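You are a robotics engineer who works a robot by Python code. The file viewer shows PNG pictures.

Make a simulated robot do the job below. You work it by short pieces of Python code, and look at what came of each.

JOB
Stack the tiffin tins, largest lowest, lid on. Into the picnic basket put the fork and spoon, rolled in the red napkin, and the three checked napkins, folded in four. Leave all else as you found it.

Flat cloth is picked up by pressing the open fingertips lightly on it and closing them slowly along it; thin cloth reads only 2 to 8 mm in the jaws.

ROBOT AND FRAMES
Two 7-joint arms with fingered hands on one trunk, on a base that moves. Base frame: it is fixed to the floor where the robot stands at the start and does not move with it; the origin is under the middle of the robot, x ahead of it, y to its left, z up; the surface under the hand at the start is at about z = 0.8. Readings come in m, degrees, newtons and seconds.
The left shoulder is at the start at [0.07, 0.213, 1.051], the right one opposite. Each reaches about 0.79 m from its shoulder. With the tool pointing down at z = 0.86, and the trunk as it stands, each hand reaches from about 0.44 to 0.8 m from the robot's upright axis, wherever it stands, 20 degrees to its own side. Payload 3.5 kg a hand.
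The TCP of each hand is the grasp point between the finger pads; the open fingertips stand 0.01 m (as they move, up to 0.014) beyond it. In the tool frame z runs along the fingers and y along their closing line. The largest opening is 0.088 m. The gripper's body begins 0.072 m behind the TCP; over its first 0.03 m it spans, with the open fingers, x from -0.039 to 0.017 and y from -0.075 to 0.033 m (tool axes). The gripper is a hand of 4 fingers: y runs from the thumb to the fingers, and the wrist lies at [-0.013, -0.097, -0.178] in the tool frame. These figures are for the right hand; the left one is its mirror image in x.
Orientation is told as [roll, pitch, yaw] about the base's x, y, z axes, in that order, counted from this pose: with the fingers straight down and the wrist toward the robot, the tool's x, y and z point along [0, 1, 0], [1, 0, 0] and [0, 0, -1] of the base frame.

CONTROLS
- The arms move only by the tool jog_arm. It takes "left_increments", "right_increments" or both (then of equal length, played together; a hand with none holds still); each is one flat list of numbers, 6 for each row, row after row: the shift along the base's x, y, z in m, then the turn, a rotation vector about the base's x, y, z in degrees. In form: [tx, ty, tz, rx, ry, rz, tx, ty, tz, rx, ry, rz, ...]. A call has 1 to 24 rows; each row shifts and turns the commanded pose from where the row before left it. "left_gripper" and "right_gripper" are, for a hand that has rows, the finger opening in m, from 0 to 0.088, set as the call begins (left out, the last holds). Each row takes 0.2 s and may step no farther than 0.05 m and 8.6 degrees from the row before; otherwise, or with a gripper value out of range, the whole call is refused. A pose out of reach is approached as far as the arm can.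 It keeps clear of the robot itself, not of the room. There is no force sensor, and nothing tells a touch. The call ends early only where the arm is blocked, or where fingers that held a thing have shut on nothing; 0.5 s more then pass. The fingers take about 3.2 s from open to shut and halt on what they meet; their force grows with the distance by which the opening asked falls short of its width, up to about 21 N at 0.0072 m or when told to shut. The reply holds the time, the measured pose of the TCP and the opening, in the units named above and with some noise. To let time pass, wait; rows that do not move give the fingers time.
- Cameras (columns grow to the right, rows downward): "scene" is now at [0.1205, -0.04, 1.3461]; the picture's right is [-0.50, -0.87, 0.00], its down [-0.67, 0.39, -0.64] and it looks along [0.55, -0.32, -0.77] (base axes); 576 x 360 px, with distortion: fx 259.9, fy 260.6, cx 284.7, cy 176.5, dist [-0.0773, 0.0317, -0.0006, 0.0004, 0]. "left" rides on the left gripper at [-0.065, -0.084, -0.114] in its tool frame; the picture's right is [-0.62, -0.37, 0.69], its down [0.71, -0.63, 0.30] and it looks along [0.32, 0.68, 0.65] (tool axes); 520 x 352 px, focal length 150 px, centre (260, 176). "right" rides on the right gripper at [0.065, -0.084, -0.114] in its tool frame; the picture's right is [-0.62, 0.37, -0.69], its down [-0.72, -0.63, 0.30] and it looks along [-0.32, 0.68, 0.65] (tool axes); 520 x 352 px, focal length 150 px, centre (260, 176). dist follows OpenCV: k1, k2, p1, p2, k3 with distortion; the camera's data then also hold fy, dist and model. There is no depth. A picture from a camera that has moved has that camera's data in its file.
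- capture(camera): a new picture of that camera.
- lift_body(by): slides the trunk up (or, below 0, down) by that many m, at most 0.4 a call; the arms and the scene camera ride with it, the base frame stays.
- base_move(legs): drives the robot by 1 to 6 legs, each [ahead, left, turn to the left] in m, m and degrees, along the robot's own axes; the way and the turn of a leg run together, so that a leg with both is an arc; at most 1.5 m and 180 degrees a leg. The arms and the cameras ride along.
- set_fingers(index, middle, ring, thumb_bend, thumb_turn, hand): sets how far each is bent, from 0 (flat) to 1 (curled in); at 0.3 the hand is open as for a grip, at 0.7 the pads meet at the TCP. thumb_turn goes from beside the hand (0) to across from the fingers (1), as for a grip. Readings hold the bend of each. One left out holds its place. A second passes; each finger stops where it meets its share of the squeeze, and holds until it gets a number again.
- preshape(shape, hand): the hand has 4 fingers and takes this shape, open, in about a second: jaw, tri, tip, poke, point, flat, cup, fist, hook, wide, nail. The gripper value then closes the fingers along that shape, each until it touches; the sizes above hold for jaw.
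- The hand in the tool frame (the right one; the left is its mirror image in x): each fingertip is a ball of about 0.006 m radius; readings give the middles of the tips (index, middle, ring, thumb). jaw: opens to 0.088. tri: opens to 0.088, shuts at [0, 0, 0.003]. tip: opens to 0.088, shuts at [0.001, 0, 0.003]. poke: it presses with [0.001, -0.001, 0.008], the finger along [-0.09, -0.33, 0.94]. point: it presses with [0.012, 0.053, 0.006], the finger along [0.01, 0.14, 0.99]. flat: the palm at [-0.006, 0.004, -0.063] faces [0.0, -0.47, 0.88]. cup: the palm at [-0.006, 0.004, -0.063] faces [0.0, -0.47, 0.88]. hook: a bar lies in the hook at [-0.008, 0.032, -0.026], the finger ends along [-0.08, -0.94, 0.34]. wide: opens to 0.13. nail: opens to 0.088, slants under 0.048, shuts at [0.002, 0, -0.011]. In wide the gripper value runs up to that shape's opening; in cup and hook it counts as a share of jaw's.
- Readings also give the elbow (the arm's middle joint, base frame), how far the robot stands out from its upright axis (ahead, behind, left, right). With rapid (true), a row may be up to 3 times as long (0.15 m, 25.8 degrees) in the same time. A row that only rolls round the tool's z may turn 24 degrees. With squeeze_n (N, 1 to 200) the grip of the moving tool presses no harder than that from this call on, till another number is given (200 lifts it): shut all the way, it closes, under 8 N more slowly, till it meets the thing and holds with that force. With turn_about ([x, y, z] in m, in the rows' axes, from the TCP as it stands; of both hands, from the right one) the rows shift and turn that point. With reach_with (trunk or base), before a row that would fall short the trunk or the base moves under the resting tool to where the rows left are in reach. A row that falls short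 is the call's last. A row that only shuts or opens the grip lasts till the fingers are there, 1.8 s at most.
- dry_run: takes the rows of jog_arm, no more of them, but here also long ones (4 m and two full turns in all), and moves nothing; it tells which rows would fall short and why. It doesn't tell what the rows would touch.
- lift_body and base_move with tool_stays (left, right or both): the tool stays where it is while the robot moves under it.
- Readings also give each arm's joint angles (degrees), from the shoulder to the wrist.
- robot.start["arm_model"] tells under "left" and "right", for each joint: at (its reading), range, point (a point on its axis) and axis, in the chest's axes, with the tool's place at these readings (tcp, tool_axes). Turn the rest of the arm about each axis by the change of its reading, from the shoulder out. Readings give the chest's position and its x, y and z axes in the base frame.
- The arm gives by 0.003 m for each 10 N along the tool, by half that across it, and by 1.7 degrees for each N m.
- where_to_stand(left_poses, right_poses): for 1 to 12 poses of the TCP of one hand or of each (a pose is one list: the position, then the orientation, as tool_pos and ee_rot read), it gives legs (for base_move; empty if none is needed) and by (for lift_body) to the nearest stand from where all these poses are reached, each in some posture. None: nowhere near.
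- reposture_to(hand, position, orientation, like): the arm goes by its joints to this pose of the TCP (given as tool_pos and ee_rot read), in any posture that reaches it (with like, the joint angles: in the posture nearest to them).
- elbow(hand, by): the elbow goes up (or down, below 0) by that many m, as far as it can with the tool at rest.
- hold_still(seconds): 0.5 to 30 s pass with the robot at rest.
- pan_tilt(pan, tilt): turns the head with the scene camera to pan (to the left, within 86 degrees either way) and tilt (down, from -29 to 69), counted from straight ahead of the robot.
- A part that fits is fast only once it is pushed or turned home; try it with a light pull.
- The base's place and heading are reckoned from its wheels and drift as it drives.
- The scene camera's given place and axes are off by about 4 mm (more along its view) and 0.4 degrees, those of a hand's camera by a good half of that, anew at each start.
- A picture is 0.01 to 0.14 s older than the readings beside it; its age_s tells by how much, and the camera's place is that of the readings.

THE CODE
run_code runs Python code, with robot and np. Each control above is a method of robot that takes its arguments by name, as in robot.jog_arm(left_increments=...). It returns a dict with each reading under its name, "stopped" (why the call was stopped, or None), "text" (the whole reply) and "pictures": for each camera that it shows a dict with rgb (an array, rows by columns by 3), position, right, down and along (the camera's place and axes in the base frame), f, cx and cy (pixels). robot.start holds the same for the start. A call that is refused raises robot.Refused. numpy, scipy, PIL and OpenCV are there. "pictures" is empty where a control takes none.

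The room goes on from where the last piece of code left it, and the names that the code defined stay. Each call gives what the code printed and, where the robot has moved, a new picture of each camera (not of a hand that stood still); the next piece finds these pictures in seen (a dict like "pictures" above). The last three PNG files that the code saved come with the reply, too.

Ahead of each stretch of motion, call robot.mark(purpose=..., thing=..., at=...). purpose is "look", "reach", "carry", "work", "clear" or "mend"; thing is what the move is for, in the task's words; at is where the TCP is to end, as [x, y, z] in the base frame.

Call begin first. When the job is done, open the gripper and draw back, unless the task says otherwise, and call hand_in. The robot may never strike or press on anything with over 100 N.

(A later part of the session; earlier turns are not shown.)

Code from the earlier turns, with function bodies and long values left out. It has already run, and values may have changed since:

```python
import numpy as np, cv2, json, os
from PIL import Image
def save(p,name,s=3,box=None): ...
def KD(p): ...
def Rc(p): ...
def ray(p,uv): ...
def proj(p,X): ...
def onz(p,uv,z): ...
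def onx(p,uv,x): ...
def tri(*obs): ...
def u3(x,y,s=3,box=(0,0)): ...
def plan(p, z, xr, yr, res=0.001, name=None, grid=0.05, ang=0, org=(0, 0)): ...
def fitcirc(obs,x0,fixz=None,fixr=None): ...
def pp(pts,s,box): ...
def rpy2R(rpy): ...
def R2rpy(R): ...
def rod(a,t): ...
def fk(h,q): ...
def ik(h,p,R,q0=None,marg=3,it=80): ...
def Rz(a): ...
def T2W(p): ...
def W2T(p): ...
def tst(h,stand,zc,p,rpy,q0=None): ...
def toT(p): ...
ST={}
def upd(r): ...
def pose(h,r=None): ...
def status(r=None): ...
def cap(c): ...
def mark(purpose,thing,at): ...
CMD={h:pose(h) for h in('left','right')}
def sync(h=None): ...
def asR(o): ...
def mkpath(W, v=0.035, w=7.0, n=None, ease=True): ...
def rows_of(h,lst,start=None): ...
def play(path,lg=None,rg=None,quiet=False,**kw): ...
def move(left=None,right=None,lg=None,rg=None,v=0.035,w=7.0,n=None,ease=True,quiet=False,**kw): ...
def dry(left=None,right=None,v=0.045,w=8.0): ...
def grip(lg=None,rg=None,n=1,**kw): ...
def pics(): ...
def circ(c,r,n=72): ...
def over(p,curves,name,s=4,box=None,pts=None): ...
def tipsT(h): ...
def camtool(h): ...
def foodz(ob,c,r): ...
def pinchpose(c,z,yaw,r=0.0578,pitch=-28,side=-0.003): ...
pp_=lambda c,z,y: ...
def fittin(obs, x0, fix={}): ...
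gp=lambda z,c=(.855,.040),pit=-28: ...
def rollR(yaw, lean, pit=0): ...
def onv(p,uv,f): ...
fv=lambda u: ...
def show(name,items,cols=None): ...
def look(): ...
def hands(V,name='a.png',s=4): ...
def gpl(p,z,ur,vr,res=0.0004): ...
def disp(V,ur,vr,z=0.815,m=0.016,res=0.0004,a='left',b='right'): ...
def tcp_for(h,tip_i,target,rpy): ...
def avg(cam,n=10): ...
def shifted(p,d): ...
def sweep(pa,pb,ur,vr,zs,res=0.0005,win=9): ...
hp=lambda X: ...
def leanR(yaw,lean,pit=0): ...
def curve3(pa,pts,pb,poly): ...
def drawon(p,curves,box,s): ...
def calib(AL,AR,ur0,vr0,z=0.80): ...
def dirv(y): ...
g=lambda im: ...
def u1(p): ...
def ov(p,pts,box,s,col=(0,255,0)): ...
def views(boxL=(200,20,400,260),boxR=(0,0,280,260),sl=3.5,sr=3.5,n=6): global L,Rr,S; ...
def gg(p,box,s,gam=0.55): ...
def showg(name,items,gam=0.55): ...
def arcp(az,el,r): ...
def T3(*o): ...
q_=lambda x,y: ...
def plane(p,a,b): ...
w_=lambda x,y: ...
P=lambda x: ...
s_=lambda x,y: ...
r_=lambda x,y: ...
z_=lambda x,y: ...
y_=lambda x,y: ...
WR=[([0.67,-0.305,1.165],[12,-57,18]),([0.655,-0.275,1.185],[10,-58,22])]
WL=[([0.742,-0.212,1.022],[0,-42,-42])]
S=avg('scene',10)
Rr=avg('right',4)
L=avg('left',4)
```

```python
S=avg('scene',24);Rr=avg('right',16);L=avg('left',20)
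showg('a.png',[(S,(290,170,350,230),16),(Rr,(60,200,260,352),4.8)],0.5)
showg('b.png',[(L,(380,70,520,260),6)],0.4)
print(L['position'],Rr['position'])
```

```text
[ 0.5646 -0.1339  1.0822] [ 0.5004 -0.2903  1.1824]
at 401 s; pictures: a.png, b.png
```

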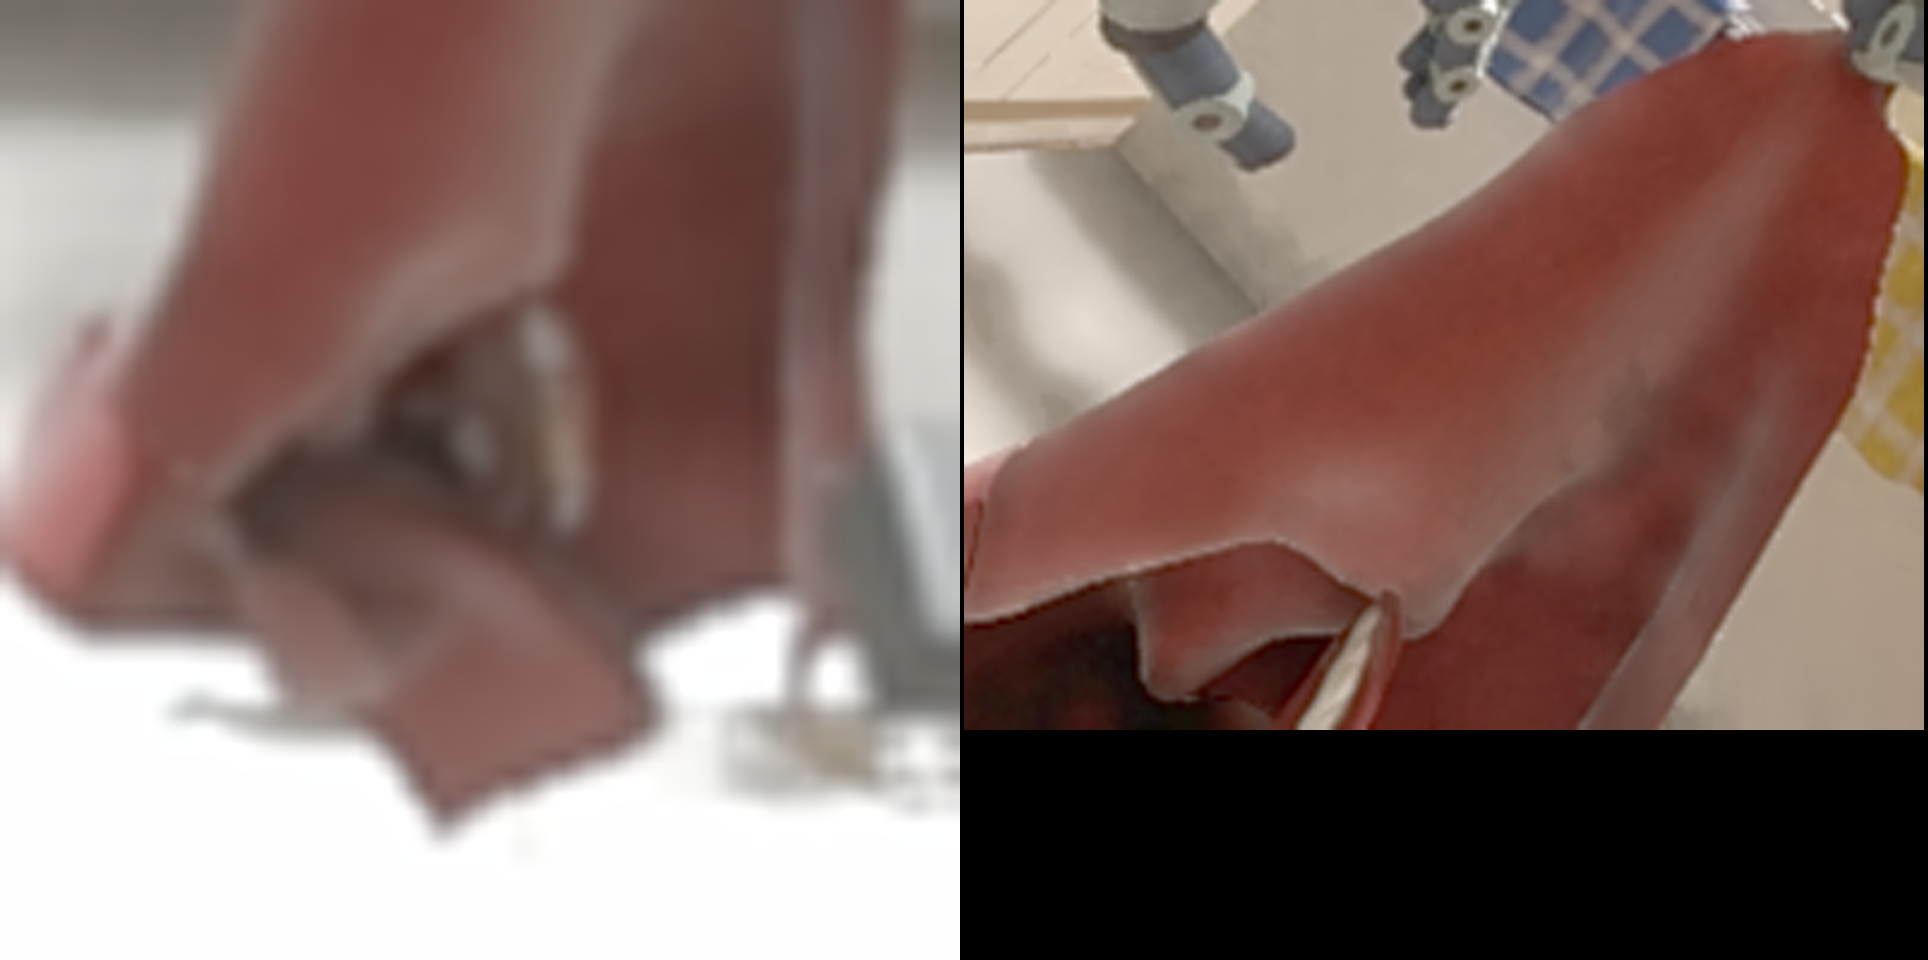

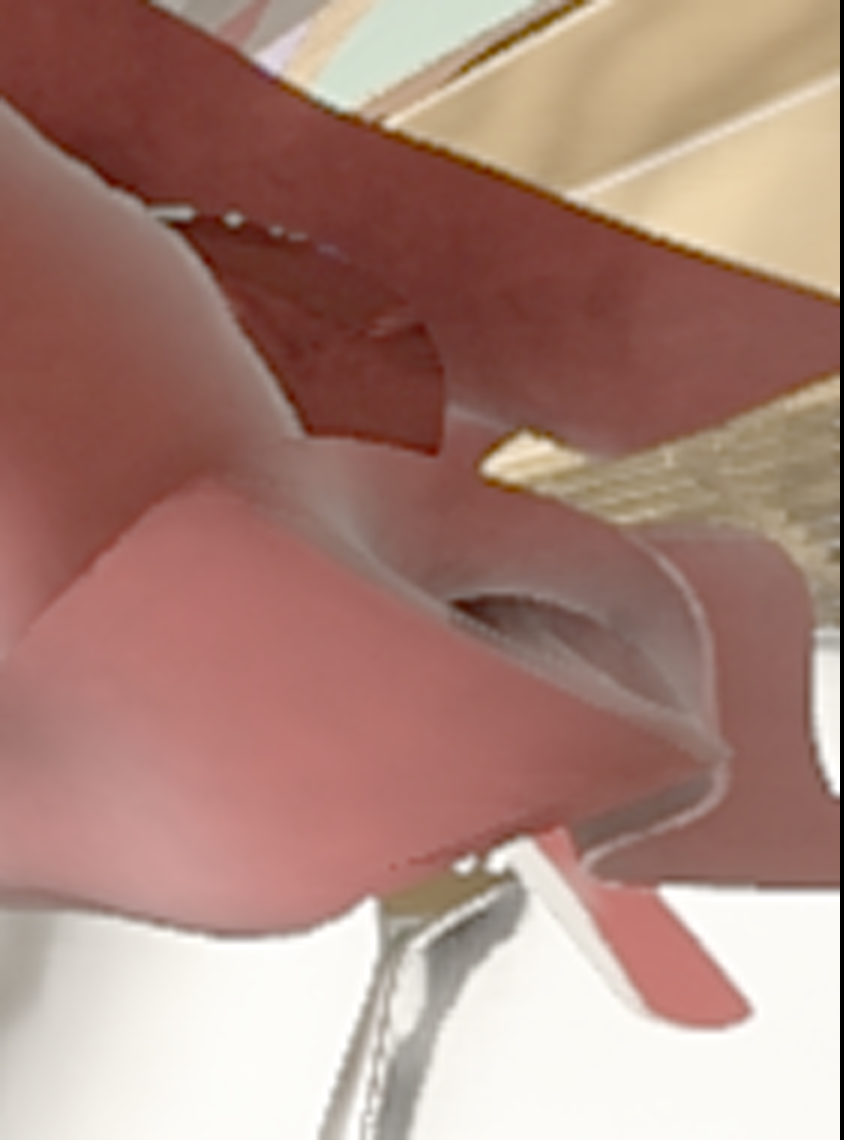

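```python
s_=lambda x,y:(290+x/16-.5,170+y/16-.5); l_=lambda x,y:(380+x/6-.5,70+y/6-.5); r_=lambda x,y:(60+(x-964)/4.8-.5,200+y/4.8-.5)
Ls=shifted(L,[0.005,-0.002,0])
print('tip',tri((S,s_(532,298)),(Rr,r_(1385,592))),tri((S,s_(532,298)),(Ls,l_(150,212))),tri((Rr,r_(1385,592)),(Ls,l_(150,212))))
curve3(Ls,[l_(190,212),l_(235,220),l_(330,250),l_(400,295),l_(440,360),l_(438,450)],S,[s_(530,290),s_(530,380),s_(538,450),s_(548,520),s_(545,560),s_(540,600)])
print('handle tip',tri((S,s_(525,855)),(Ls,l_(720,1025))))
print('NR',tri((S,s_(445,835)),(Ls,(530,225))))
print('pinch',pose('right')[0])
```

```text
tip (array([ 0.6432, -0.2674,  1.0622]), [0.0026, 0.0026]) (array([ 0.6495, -0.2689,  1.0438]), [0.0065, 0.0065]) (array([ 0.6502, -0.2677,  1.0472]), [0.0096, 0.0096])
(411.1666666666667, 104.83333333333334) (array([ 0.6418, -0.2689,  1.0371]), [0.0, 0.0])
(418.6666666666667, 106.16666666666666) (array([ 0.6401, -0.2697,  1.0332]), [0.0, 0.0])
(434.5, 111.16666666666666) (array([ 0.6377, -0.2717,  1.0237]), [0.0001, 0.0001])
(446.1666666666667, 118.66666666666666) (array([ 0.6375, -0.273 ,  1.0145]), [0.0, 0.0])
(452.8333333333333, 129.5) (array([ 0.6398, -0.2736,  1.0045]), [0.0, 0.0])
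(452.5, 144.5) (array([ 0.6471, -0.2746,  0.9922]), [0.0001, 0.0001])
handle tip (array([ 0.6887, -0.2838,  0.8671]), [0.0041, 0.0041])
NR (array([ 0.6501, -0.2643,  0.9197]), [0.0046, 0.0046])
pinch [ 0.6555 -0.2743  1.1864]
at 401 s; pictures: none, as the robot has not moved
```

```python
Rs=leanR(-85,-58);print(Rs,R2rpy(Rs))
bw=np.array([0.647,-0.272,1.014])
pre=bw-Rs[:,2]*0.045
WL=[([0.64,-0.17,1.06],leanR(-60,-25,-25)),([0.595,-0.235,1.045],leanR(-80,-50,-5)),(pre,Rs)]
dry(left=WL+[(bw,Rs)])
for o in WL+[(bw,Rs)]:
    R_=asR(o[1]);p_=np.array(o[0]);print('wrist',p_+R_@[0.013,-0.097,-0.178],'cam',p_+R_@[-0.065,-0.084,-0.114],'fing',p_+R_@[0.01,0.05,-0.05])
q0=ST['left_joint angles'];print(tst('left',(0.077,-0.223),1.17,bw,R2rpy(Rs),q0))
```

```text
[[ 0.5279  0.0872  0.8448]
 [ 0.0462 -0.9962  0.0739]
 [ 0.848   0.     -0.5299]] [ 58.   0. -85.]
every row is in reach
left fingertips at the last pose, as now bent (base frame): [[0.588, -0.401, 1.009], [0.595, -0.402, 1.02], [0.6, -0.403, 1.034], [0.593, -0.364, 1.013]]
wrist [ 0.5246 -0.0483  1.1745] cam [ 0.502  -0.1061  1.094 ] fing [ 0.6356 -0.2005  1.1244]
wrist [ 0.4564 -0.1456  1.1635] cam [ 0.4574 -0.1642  1.0635] fing [ 0.5684 -0.2859  1.0875]
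wrist [ 0.457  -0.1913  1.1432] cam [ 0.471  -0.2031  1.0431] fing [ 0.5764 -0.3284  1.0728]
wrist [ 0.495  -0.1879  1.1194] cam [ 0.5091 -0.1997  1.0193] fing [ 0.6144 -0.325   1.049 ]
(array([ 127.,    4.,   38.,  107.,    3.,   34., -102.]), 0.0, array([ 0.39, -0.01,  1.33]))
at 401 s; pictures: scene
```

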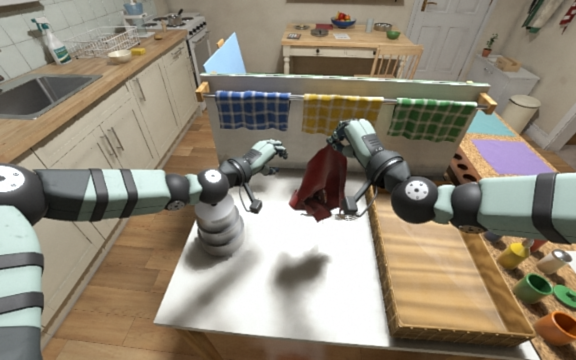

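```python
mark('mend','spoon',bw)
L0=L
move(left=WL,v=0.03,w=7,lg=0.026,squeeze_n=200)
S=avg('scene',10);L=avg('left',12)
showg('a.png',[(S,(270,130,370,240),8),(L,(200,40,450,300),4)],0.5);status();print(tipsT('left'))
```

```text
left rows 13 at [ 0.6106 -0.2756  1.0377] [ 57.9   0.  -85. ] w 0.0273 err [ 1.6 -0.3 -0.1] 0.1 t 405.0
t 405.0 stopped None base [ 0.0771 -0.2227] 0.0 zc 1.1695
  left [ 0.6106 -0.2756  1.0377] [ 57.9   0.  -85. ] w 0.0273 jaw q [135.6, 2.6, 40.4, 116.8, 8.0, 37.3, -93.2] elb [ 0.37 -0.02  1.37]
  right [ 0.6553 -0.2754  1.1861] [ 10.1 -57.9  22.3] w 0.0 jaw q [141.0, 29.1, 23.9, 119.5, -35.6, 42.4, -59.0] elb [ 0.33 -0.57  1.36]
[[ 0.6116 -0.294   1.0321]
 [ 0.6187 -0.2939  1.0433]
 [ 0.6244 -0.2933  1.0575]
 [ 0.6103 -0.2553  1.037 ]]
at 405 s; pictures: scene, left, a.png
```

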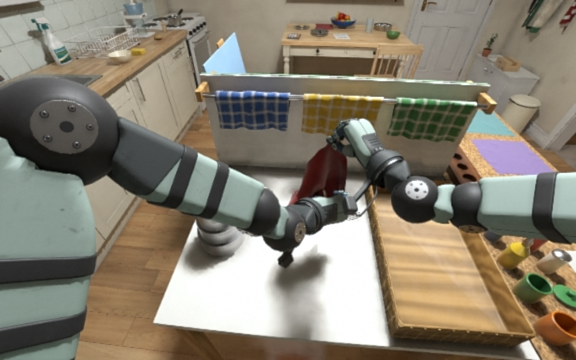

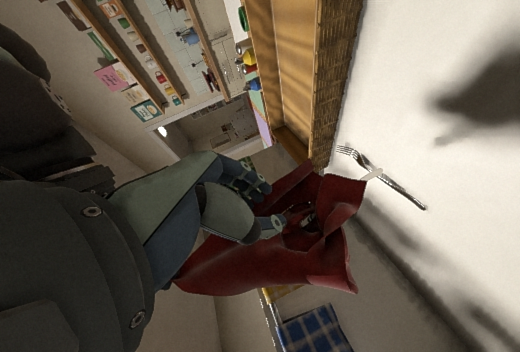

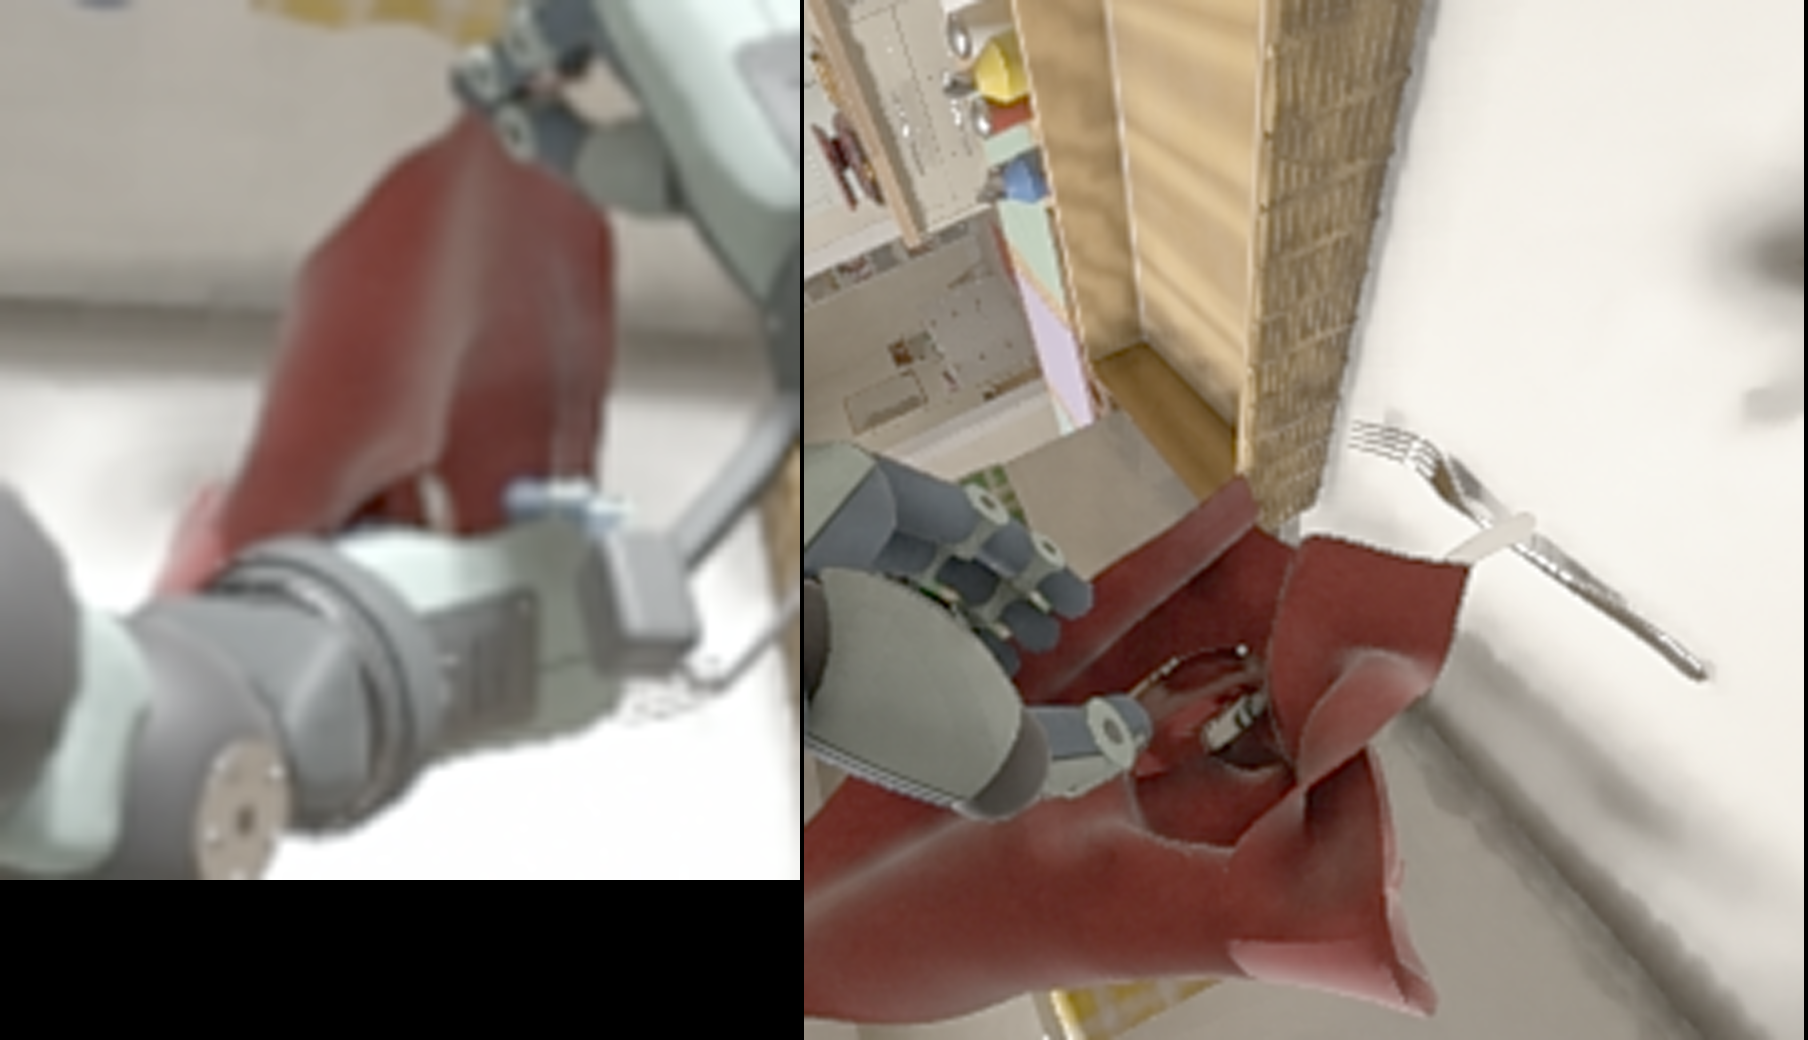

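```python
L=avg('left',24)
m_=lambda x,y:(200+(x-804)/4-.5,40+y/4-.5)
curve3(L0,[l_(190,212),l_(235,220),l_(330,250),l_(400,295),l_(440,360),l_(438,450)],L,[m_(1090,740),m_(1135,690),m_(1172,663),m_(1210,650),m_(1242,651),m_(1262,665),m_(1270,690)])
print('handle tip',tri((L0,l_(720,1025)),(L,m_(1532,520))))
tt=np.array(ST['left_fingertips']);Rl=pose('left')[1]
pts=[bw+Rl@t_ for t_ in tt]+[bw]
im=gg(L,(260,170,350,260),10,0.4)
for P_,c in zip(pts,[(0,255,0),(0,255,0),(0,255,0),(255,255,0),(0,255,255)]):
    uv=proj(L,P_)[0];cv2.circle(im,(int((uv[0]-260+.5)*10),int((uv[1]-170+.5)*10)),6,c,-1)
Image.fromarray(im).save('a.png')
```

```text
(411.1666666666667, 104.83333333333334) (array([ 0.6375, -0.2682,  1.0369]), [0.0002, 0.0002])
(418.6666666666667, 106.16666666666666) (array([ 0.6358, -0.2691,  1.0329]), [0.0002, 0.0002])
(434.5, 111.16666666666666) (array([ 0.6335, -0.2713,  1.0233]), [0.0002, 0.0002])
(446.1666666666667, 118.66666666666666) (array([ 0.6334, -0.2729,  1.0136]), [0.0, 0.0])
(452.8333333333333, 129.5) (array([ 0.6351, -0.2723,  1.0044]), [0.0002, 0.0002])
(452.5, 144.5) (array([ 0.6407, -0.2703,  0.9939]), [0.0002, 0.0002])
handle tip (array([ 0.6797, -0.2787,  0.8647]), [0.0015, 0.0015])
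at 405 s; pictures: a.png
```

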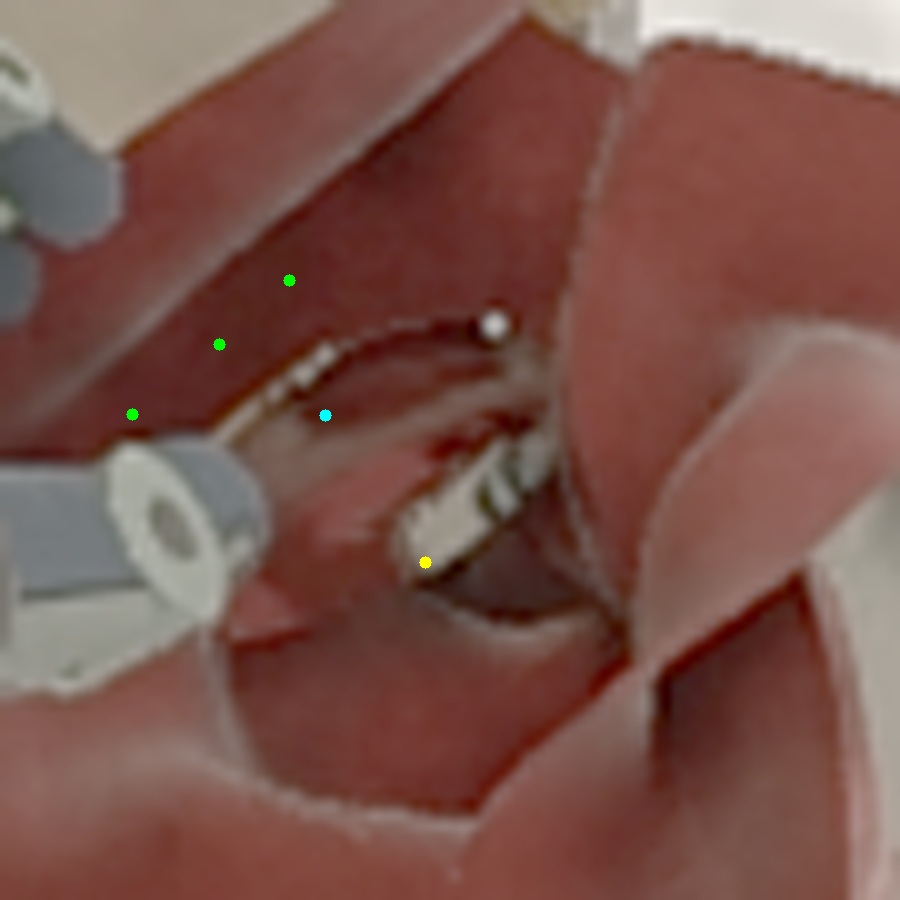

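```python
bw=np.array([0.6455,-0.2735,1.0155])
mark('mend','spoon',bw)
move(left=[(bw,Rs)],n=5)
grip(lg=0.0,squeeze_n=20)
print(ST['left_fingertips'])
L=avg('left',16);Rr=avg('right',8)
showg('a.png',[(L,(200,110,420,300),5),(Rr,(40,190,260,352),3.6)],0.45)
```

```text
left rows 5 at [ 0.6466 -0.2738  1.0157] [ 58.   -0.1 -85.1] w 0.0273 err [ 1.1 -0.3  0.2] 0.1 t 406.5
left rows 1 at [ 0.6466 -0.2736  1.0158] [ 58.   -0.1 -85.1] w 0.0 err [ 1.1 -0.1  0.3] 0.1 t 408.6
[[-0.0067, 0.0023, 0.0037], [0.0106, 0.0006, 0.0027], [0.0235, -0.0005, 0.0004], [-0.0012, -0.0066, 0.0006]]
at 409 s; pictures: scene, left, a.png
```

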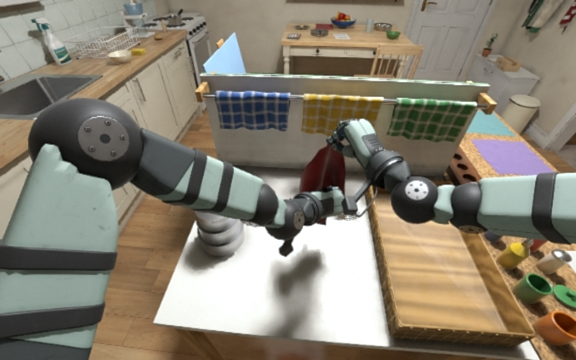

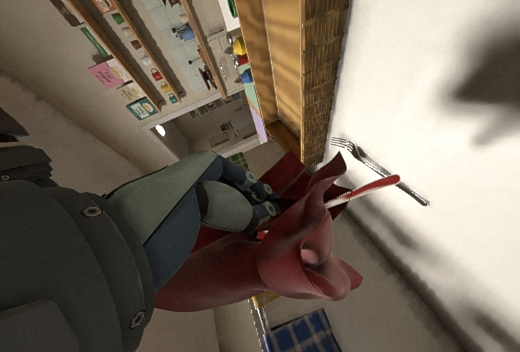

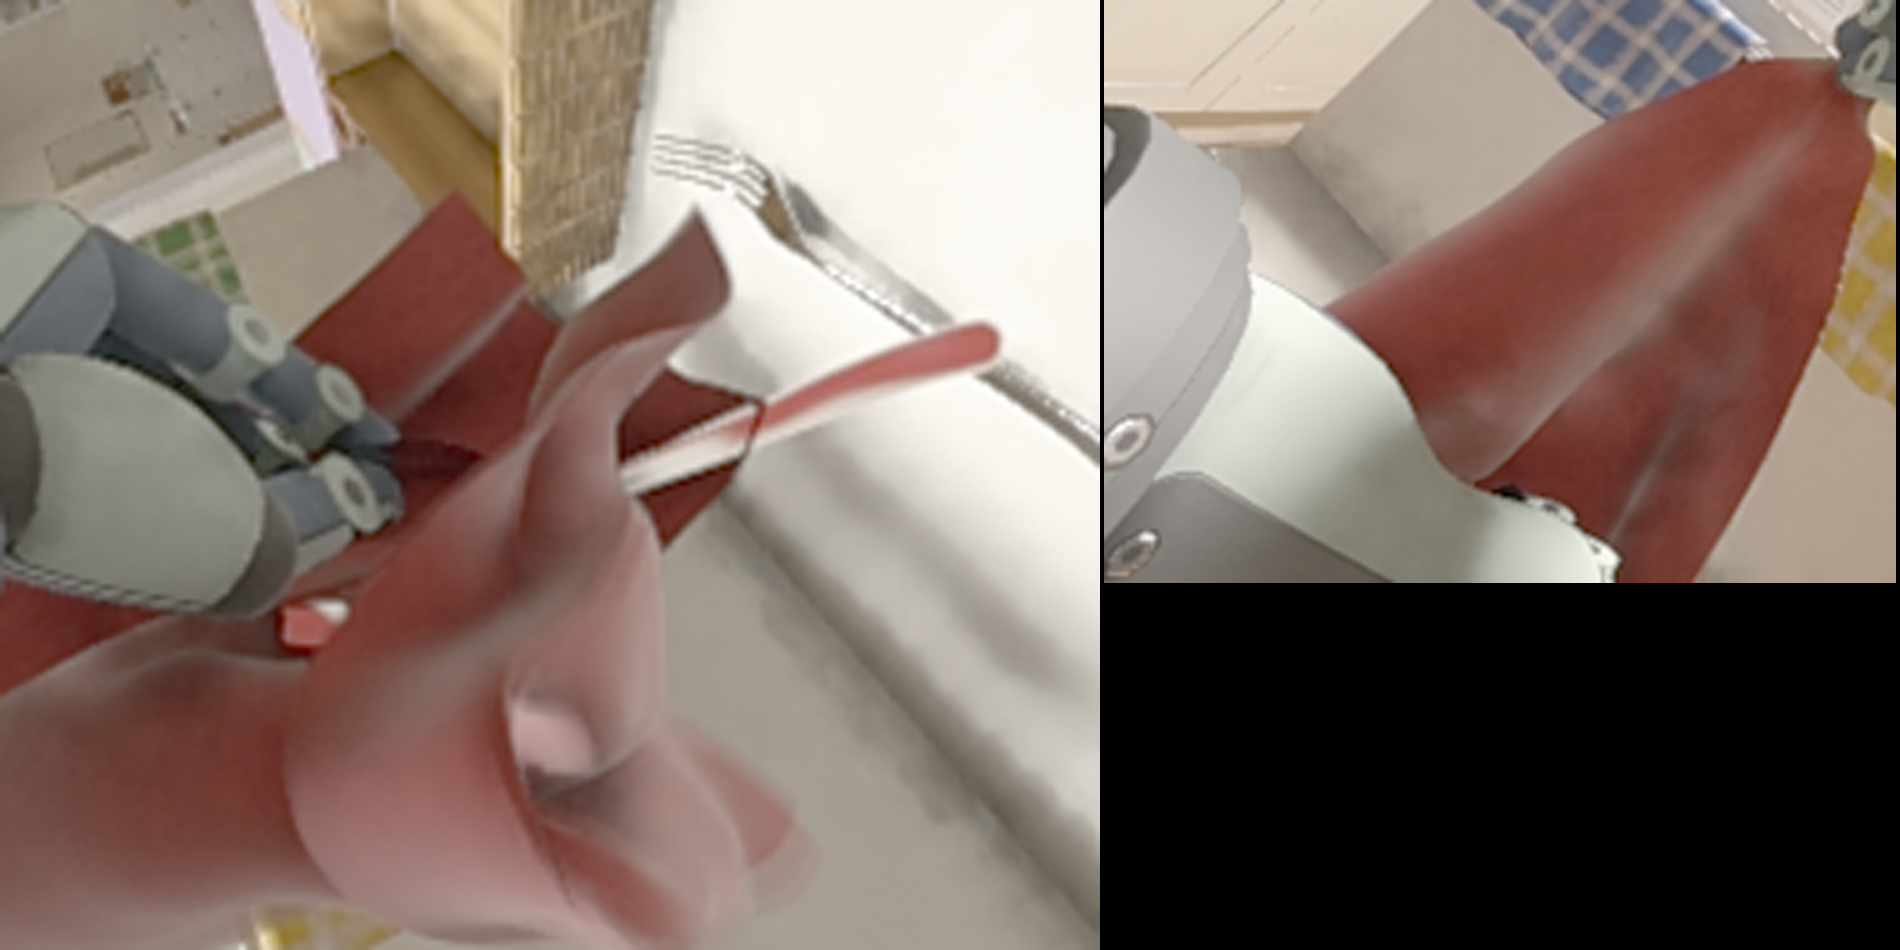

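```python
WL=[([0.605,-0.255,0.995],leanR(-75,-48))]
dry(left=WL)
mark('mend','spoon',WL[-1][0])
move(left=WL,n=8,squeeze_n=20)
print(ST['left_fingertips'],ST['right_fingertips'])
L=avg('left',10);S=avg('scene',8)
showg('a.png',[(L,(160,90,460,352),3.8),(S,(270,120,370,260),7)],0.5);status()
```

```text
every row is in reach
left fingertips at the last pose, as now bent (base frame): [[0.55, -0.361, 0.989], [0.561, -0.359, 1.002], [0.566, -0.356, 1.013], [0.552, -0.353, 0.993]]
left rows 8 at [ 0.6072 -0.2553  0.9981] [ 48.4   0.1 -74.9] w 0.0 err [ 2.2 -0.3  3.1] 0.4 t 411.7
[[-0.0052, 0.0026, 0.0026], [0.0058, 0.0029, 0.005], [0.0242, -0.0007, 0.0], [0.0002, -0.0062, 0.0006]] [[0.0059, -0.0021, 0.002], [-0.0105, -0.0001, 0.0041], [-0.0226, -0.0023, -0.0003], [-0.001, -0.0078, 0.0033]]
t 411.7 stopped None base [ 0.0771 -0.2227] 0.0 zc 1.1706
  left [ 0.6072 -0.2553  0.9981] [ 48.4   0.1 -74.9] w 0.0 jaw q [131.7, 1.4, 43.0, 115.1, 20.6, 34.6, -77.0] elb [ 0.38 -0.02  1.35]
  right [ 0.6557 -0.275   1.1845] [ 10.1 -57.8  22.3] w 0.0 jaw q [140.6, 29.0, 23.9, 119.5, -35.9, 42.5, -59.3] elb [ 0.33 -0.57  1.36]
at 412 s; pictures: scene, left, a.png
```

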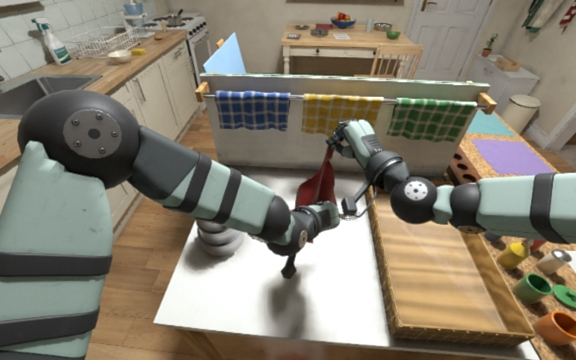

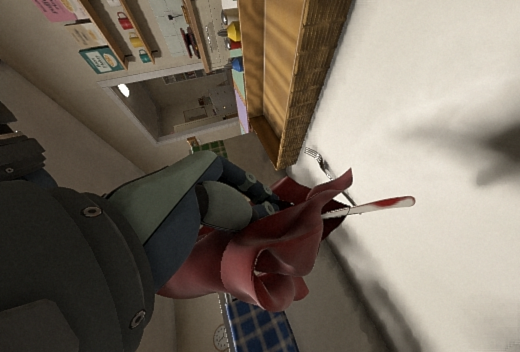

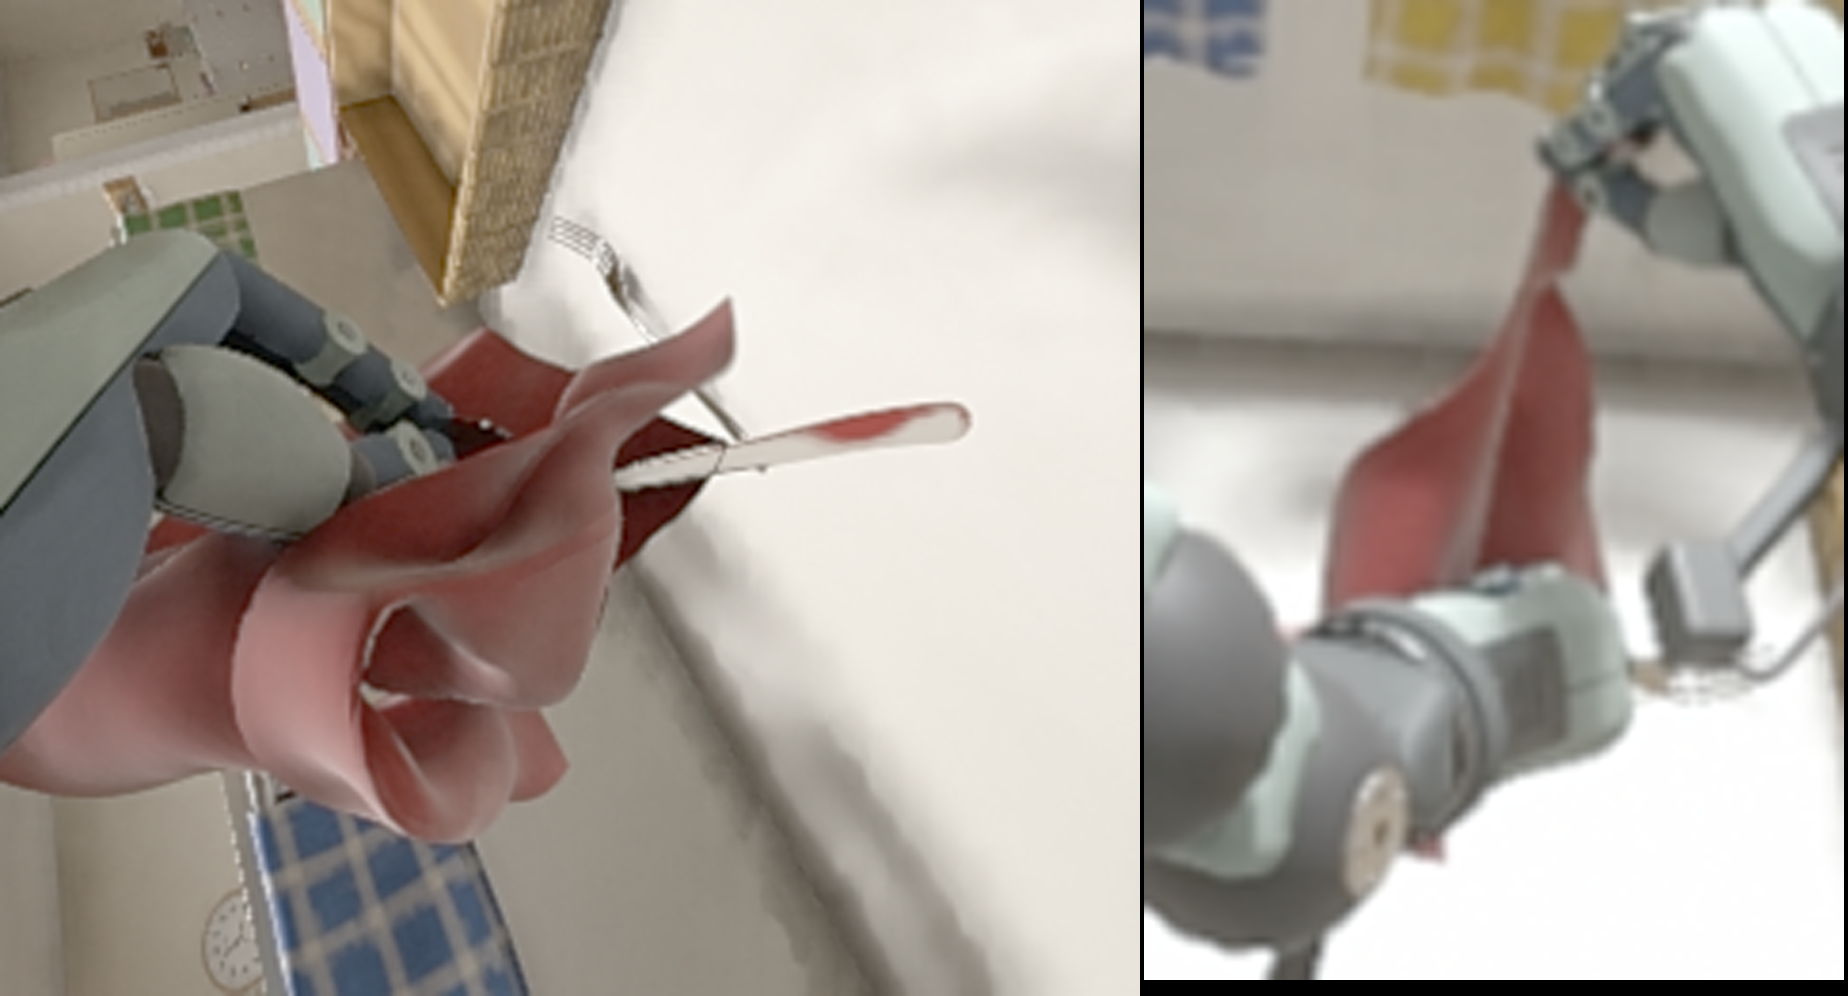

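```python
Rr=avg('right',12);L=avg('left',24)
showg('a.png',[(Rr,(0,180,280,352),4),(L,(220,160,340,260),7)],0.45)
print(tipsT('left'))
```

```text
[[ 0.6064 -0.2582  0.9925]
 [ 0.6153 -0.2561  0.9991]
 [ 0.6225 -0.2505  1.0162]
 [ 0.6062 -0.2492  0.9979]]
at 416 s; pictures: a.png
```

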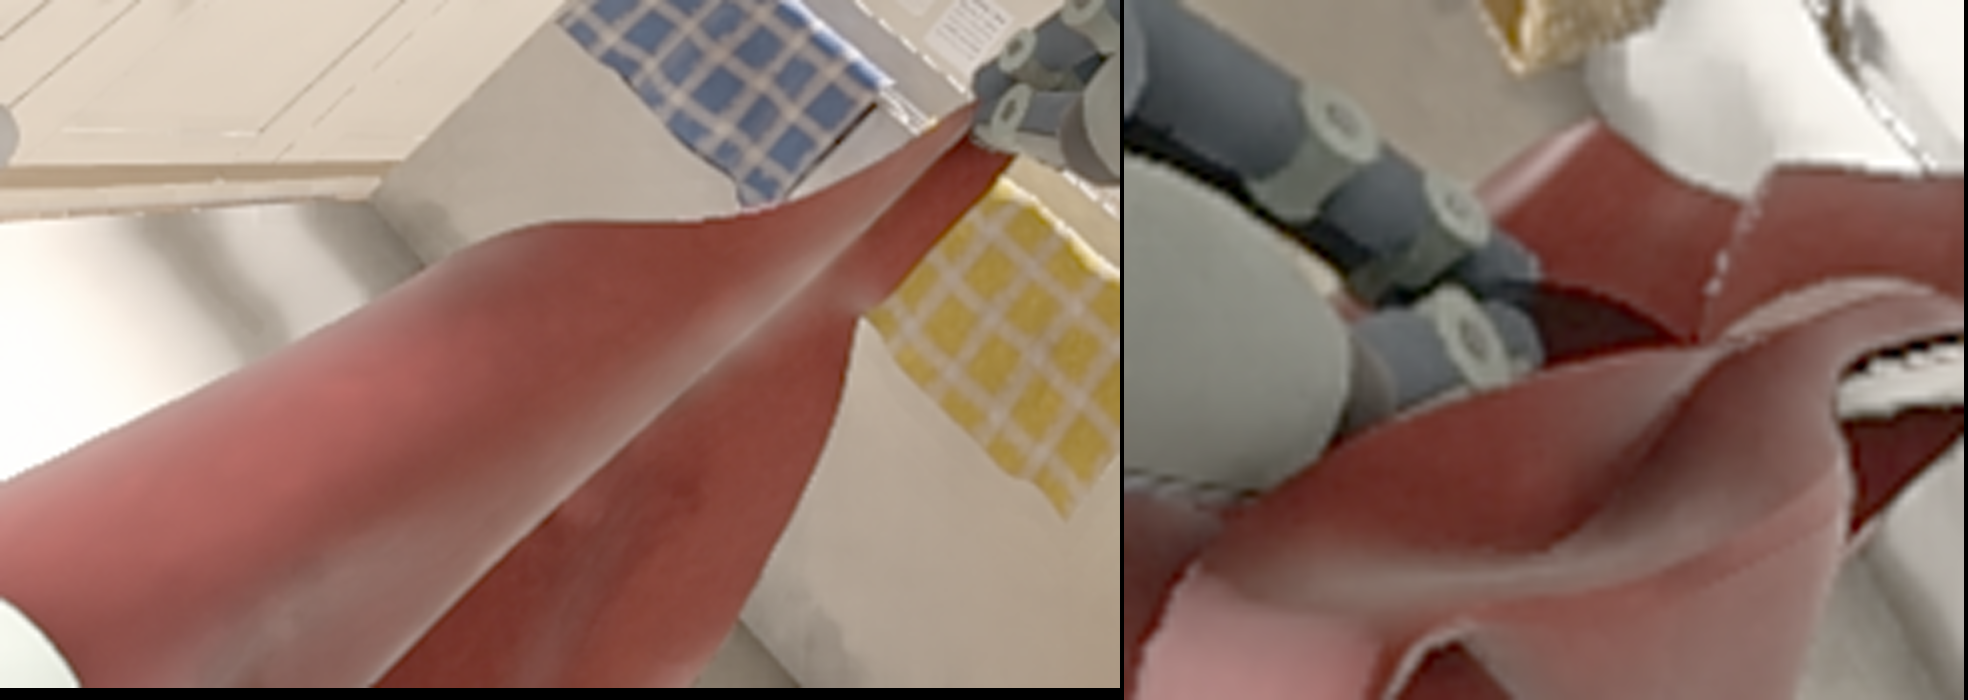

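```python
WL=[([0.605,-0.235,1.02],leanR(-62,-35,-3)),([0.595,-0.195,1.045],leanR(-32,-5,-10)),([0.585,-0.165,1.06],leanR(0,25,-15))]
WR=[([0.655,-0.29,1.175],[10,-58,22]),([0.645,-0.315,1.15],[10,-56,22]),([0.63,-0.33,1.11],[10,-54,22])]
for a,b in zip(WL,WR): print(np.linalg.norm(np.array(a[0])-b[0]))
dry(left=WL,right=WR)
dry(left=WL+[(None,None)],right=WR+[([0.62,-0.60,1.07],[10,-54,22])])
mark('mend','spoon',WL[-1][0])
move(left=WL,right=WR,v=0.02,w=7,squeeze_n=20)
print(ST['left_fingertips'],ST['right_fingertips'])
L=avg('left',8);S=avg('scene',8);Rr=avg('right',6)
showg('a.png',[(L,(160,0,480,352),3),(S,(250,120,380,260),7)],0.5);status()
```

```text
0.1719011343767109
0.16710774967068404
0.17818529681205464
every row is in reach
left fingertips at the last pose, as now bent (base frame): [[0.549, -0.273, 1.061], [0.552, -0.264, 1.054], [0.55, -0.246, 1.049], [0.542, -0.267, 1.058]]
right fingertips at the last pose, as now bent (base frame): [[0.561, -0.43, 1.109], [0.569, -0.444, 1.108], [0.569, -0.458, 1.107], [0.56, -0.437, 1.103]]
every row is in reach
left fingertips at the last pose, as now bent (base frame): [[0.549, -0.272, 1.061], [0.552, -0.264, 1.055], [0.551, -0.246, 1.05], [0.542, -0.267, 1.059]]
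right fingertips at the last pose, as now bent (base frame): [[0.503, -0.694, 1.069], [0.511, -0.708, 1.068], [0.511, -0.722, 1.067], [0.502, -0.701, 1.063]]
left rows 16 at [ 0.5865 -0.1645  1.0603] [-26.1 -13.5   6.5] w 0.0 err [1.5 0.5 0.3] 0.3 t 420.3
right rows 16 at [ 0.6304 -0.3297  1.1113] [  9.7 -54.   22.4] w 0.0 err [0.4 0.3 1.3] 0.2 t 420.3
[[-0.0057, 0.0005, 0.0029], [0.0062, 0.0041, 0.0061], [0.0242, 0.0014, 0.0017], [0.0028, -0.0042, 0.0008]] [[0.0052, -0.0011, 0.0017], [-0.0088, -0.0008, 0.0036], [-0.0226, -0.0023, -0.0003], [-0.0013, -0.005, 0.0031]]
t 420.3 stopped None base [ 0.0771 -0.2227] 0.0 zc 1.1691
  left [ 0.5865 -0.1645  1.0603] [-26.1 -13.5   6.5] w 0.0 jaw q [136.9, 30.0, 51.1, 127.9, 40.2, 29.8, 12.8] elb [0.34 0.12 1.35]
  right [ 0.6304 -0.3297  1.1113] [  9.7 -54.   22.4] w 0.0 jaw q [133.8, 38.3, 14.7, 125.2, -50.6, 36.6, -78.2] elb [ 0.34 -0.61  1.31]
at 420 s; pictures: scene, right, left, a.png
```

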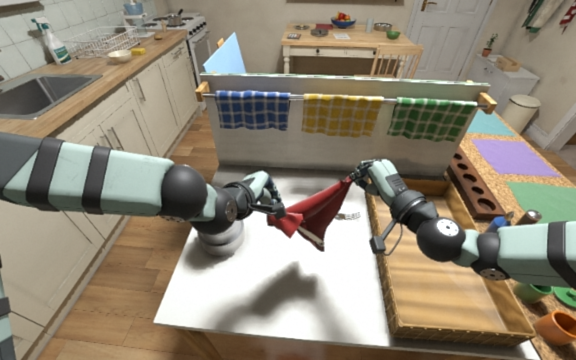

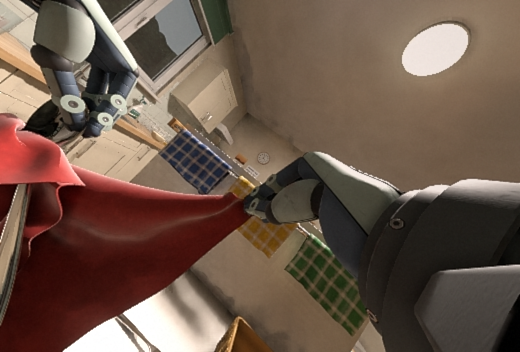

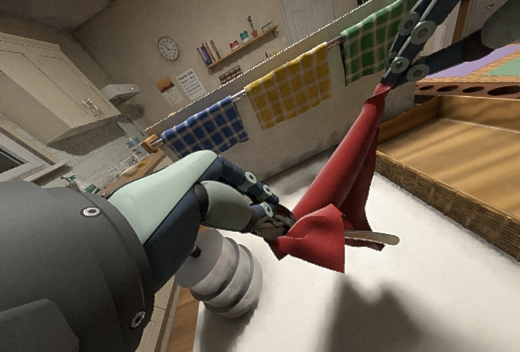

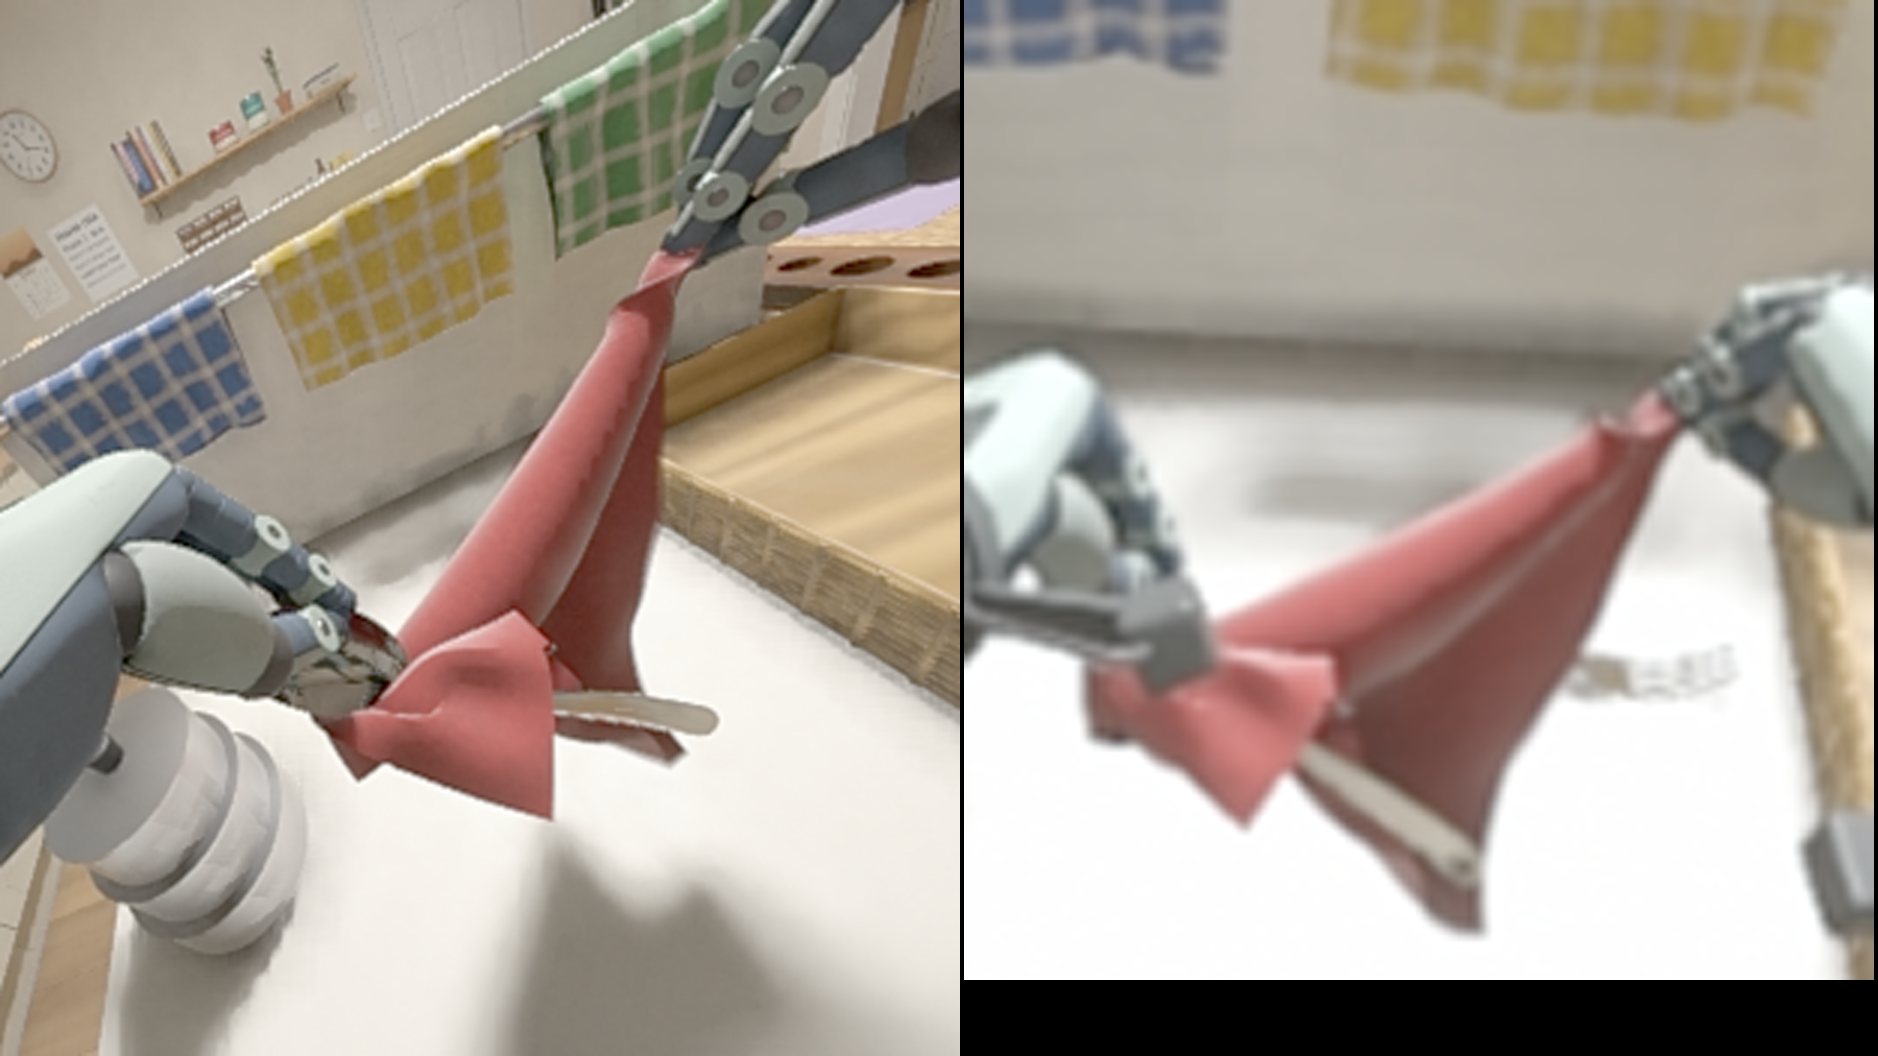

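```python
L=avg('left',16);Rr=avg('right',12)
tip,e_=tri((S,(321.8,243.8)),(shifted(L,[0.005,-0.002,0]),(396.8,239.5)));pl=pose('left')[0];d_=tip-pl;print(tip,e_,d_,np.linalg.norm(d_),np.degrees(np.arctan2(d_[1],d_[0])),np.degrees(np.arcsin(d_[2]/np.linalg.norm(d_))))
showg('a.png',[(L,(230,180,410,285),6),(Rr,(0,70,150,330),4)],0.5)
```

```text
[ 0.5524 -0.2714  0.9692] [0.0006, 0.0006] [-0.0341 -0.1069 -0.0911] 0.1445549507280149 -107.69325943875141 -39.080506149608674
at 421 s; pictures: a.png
```

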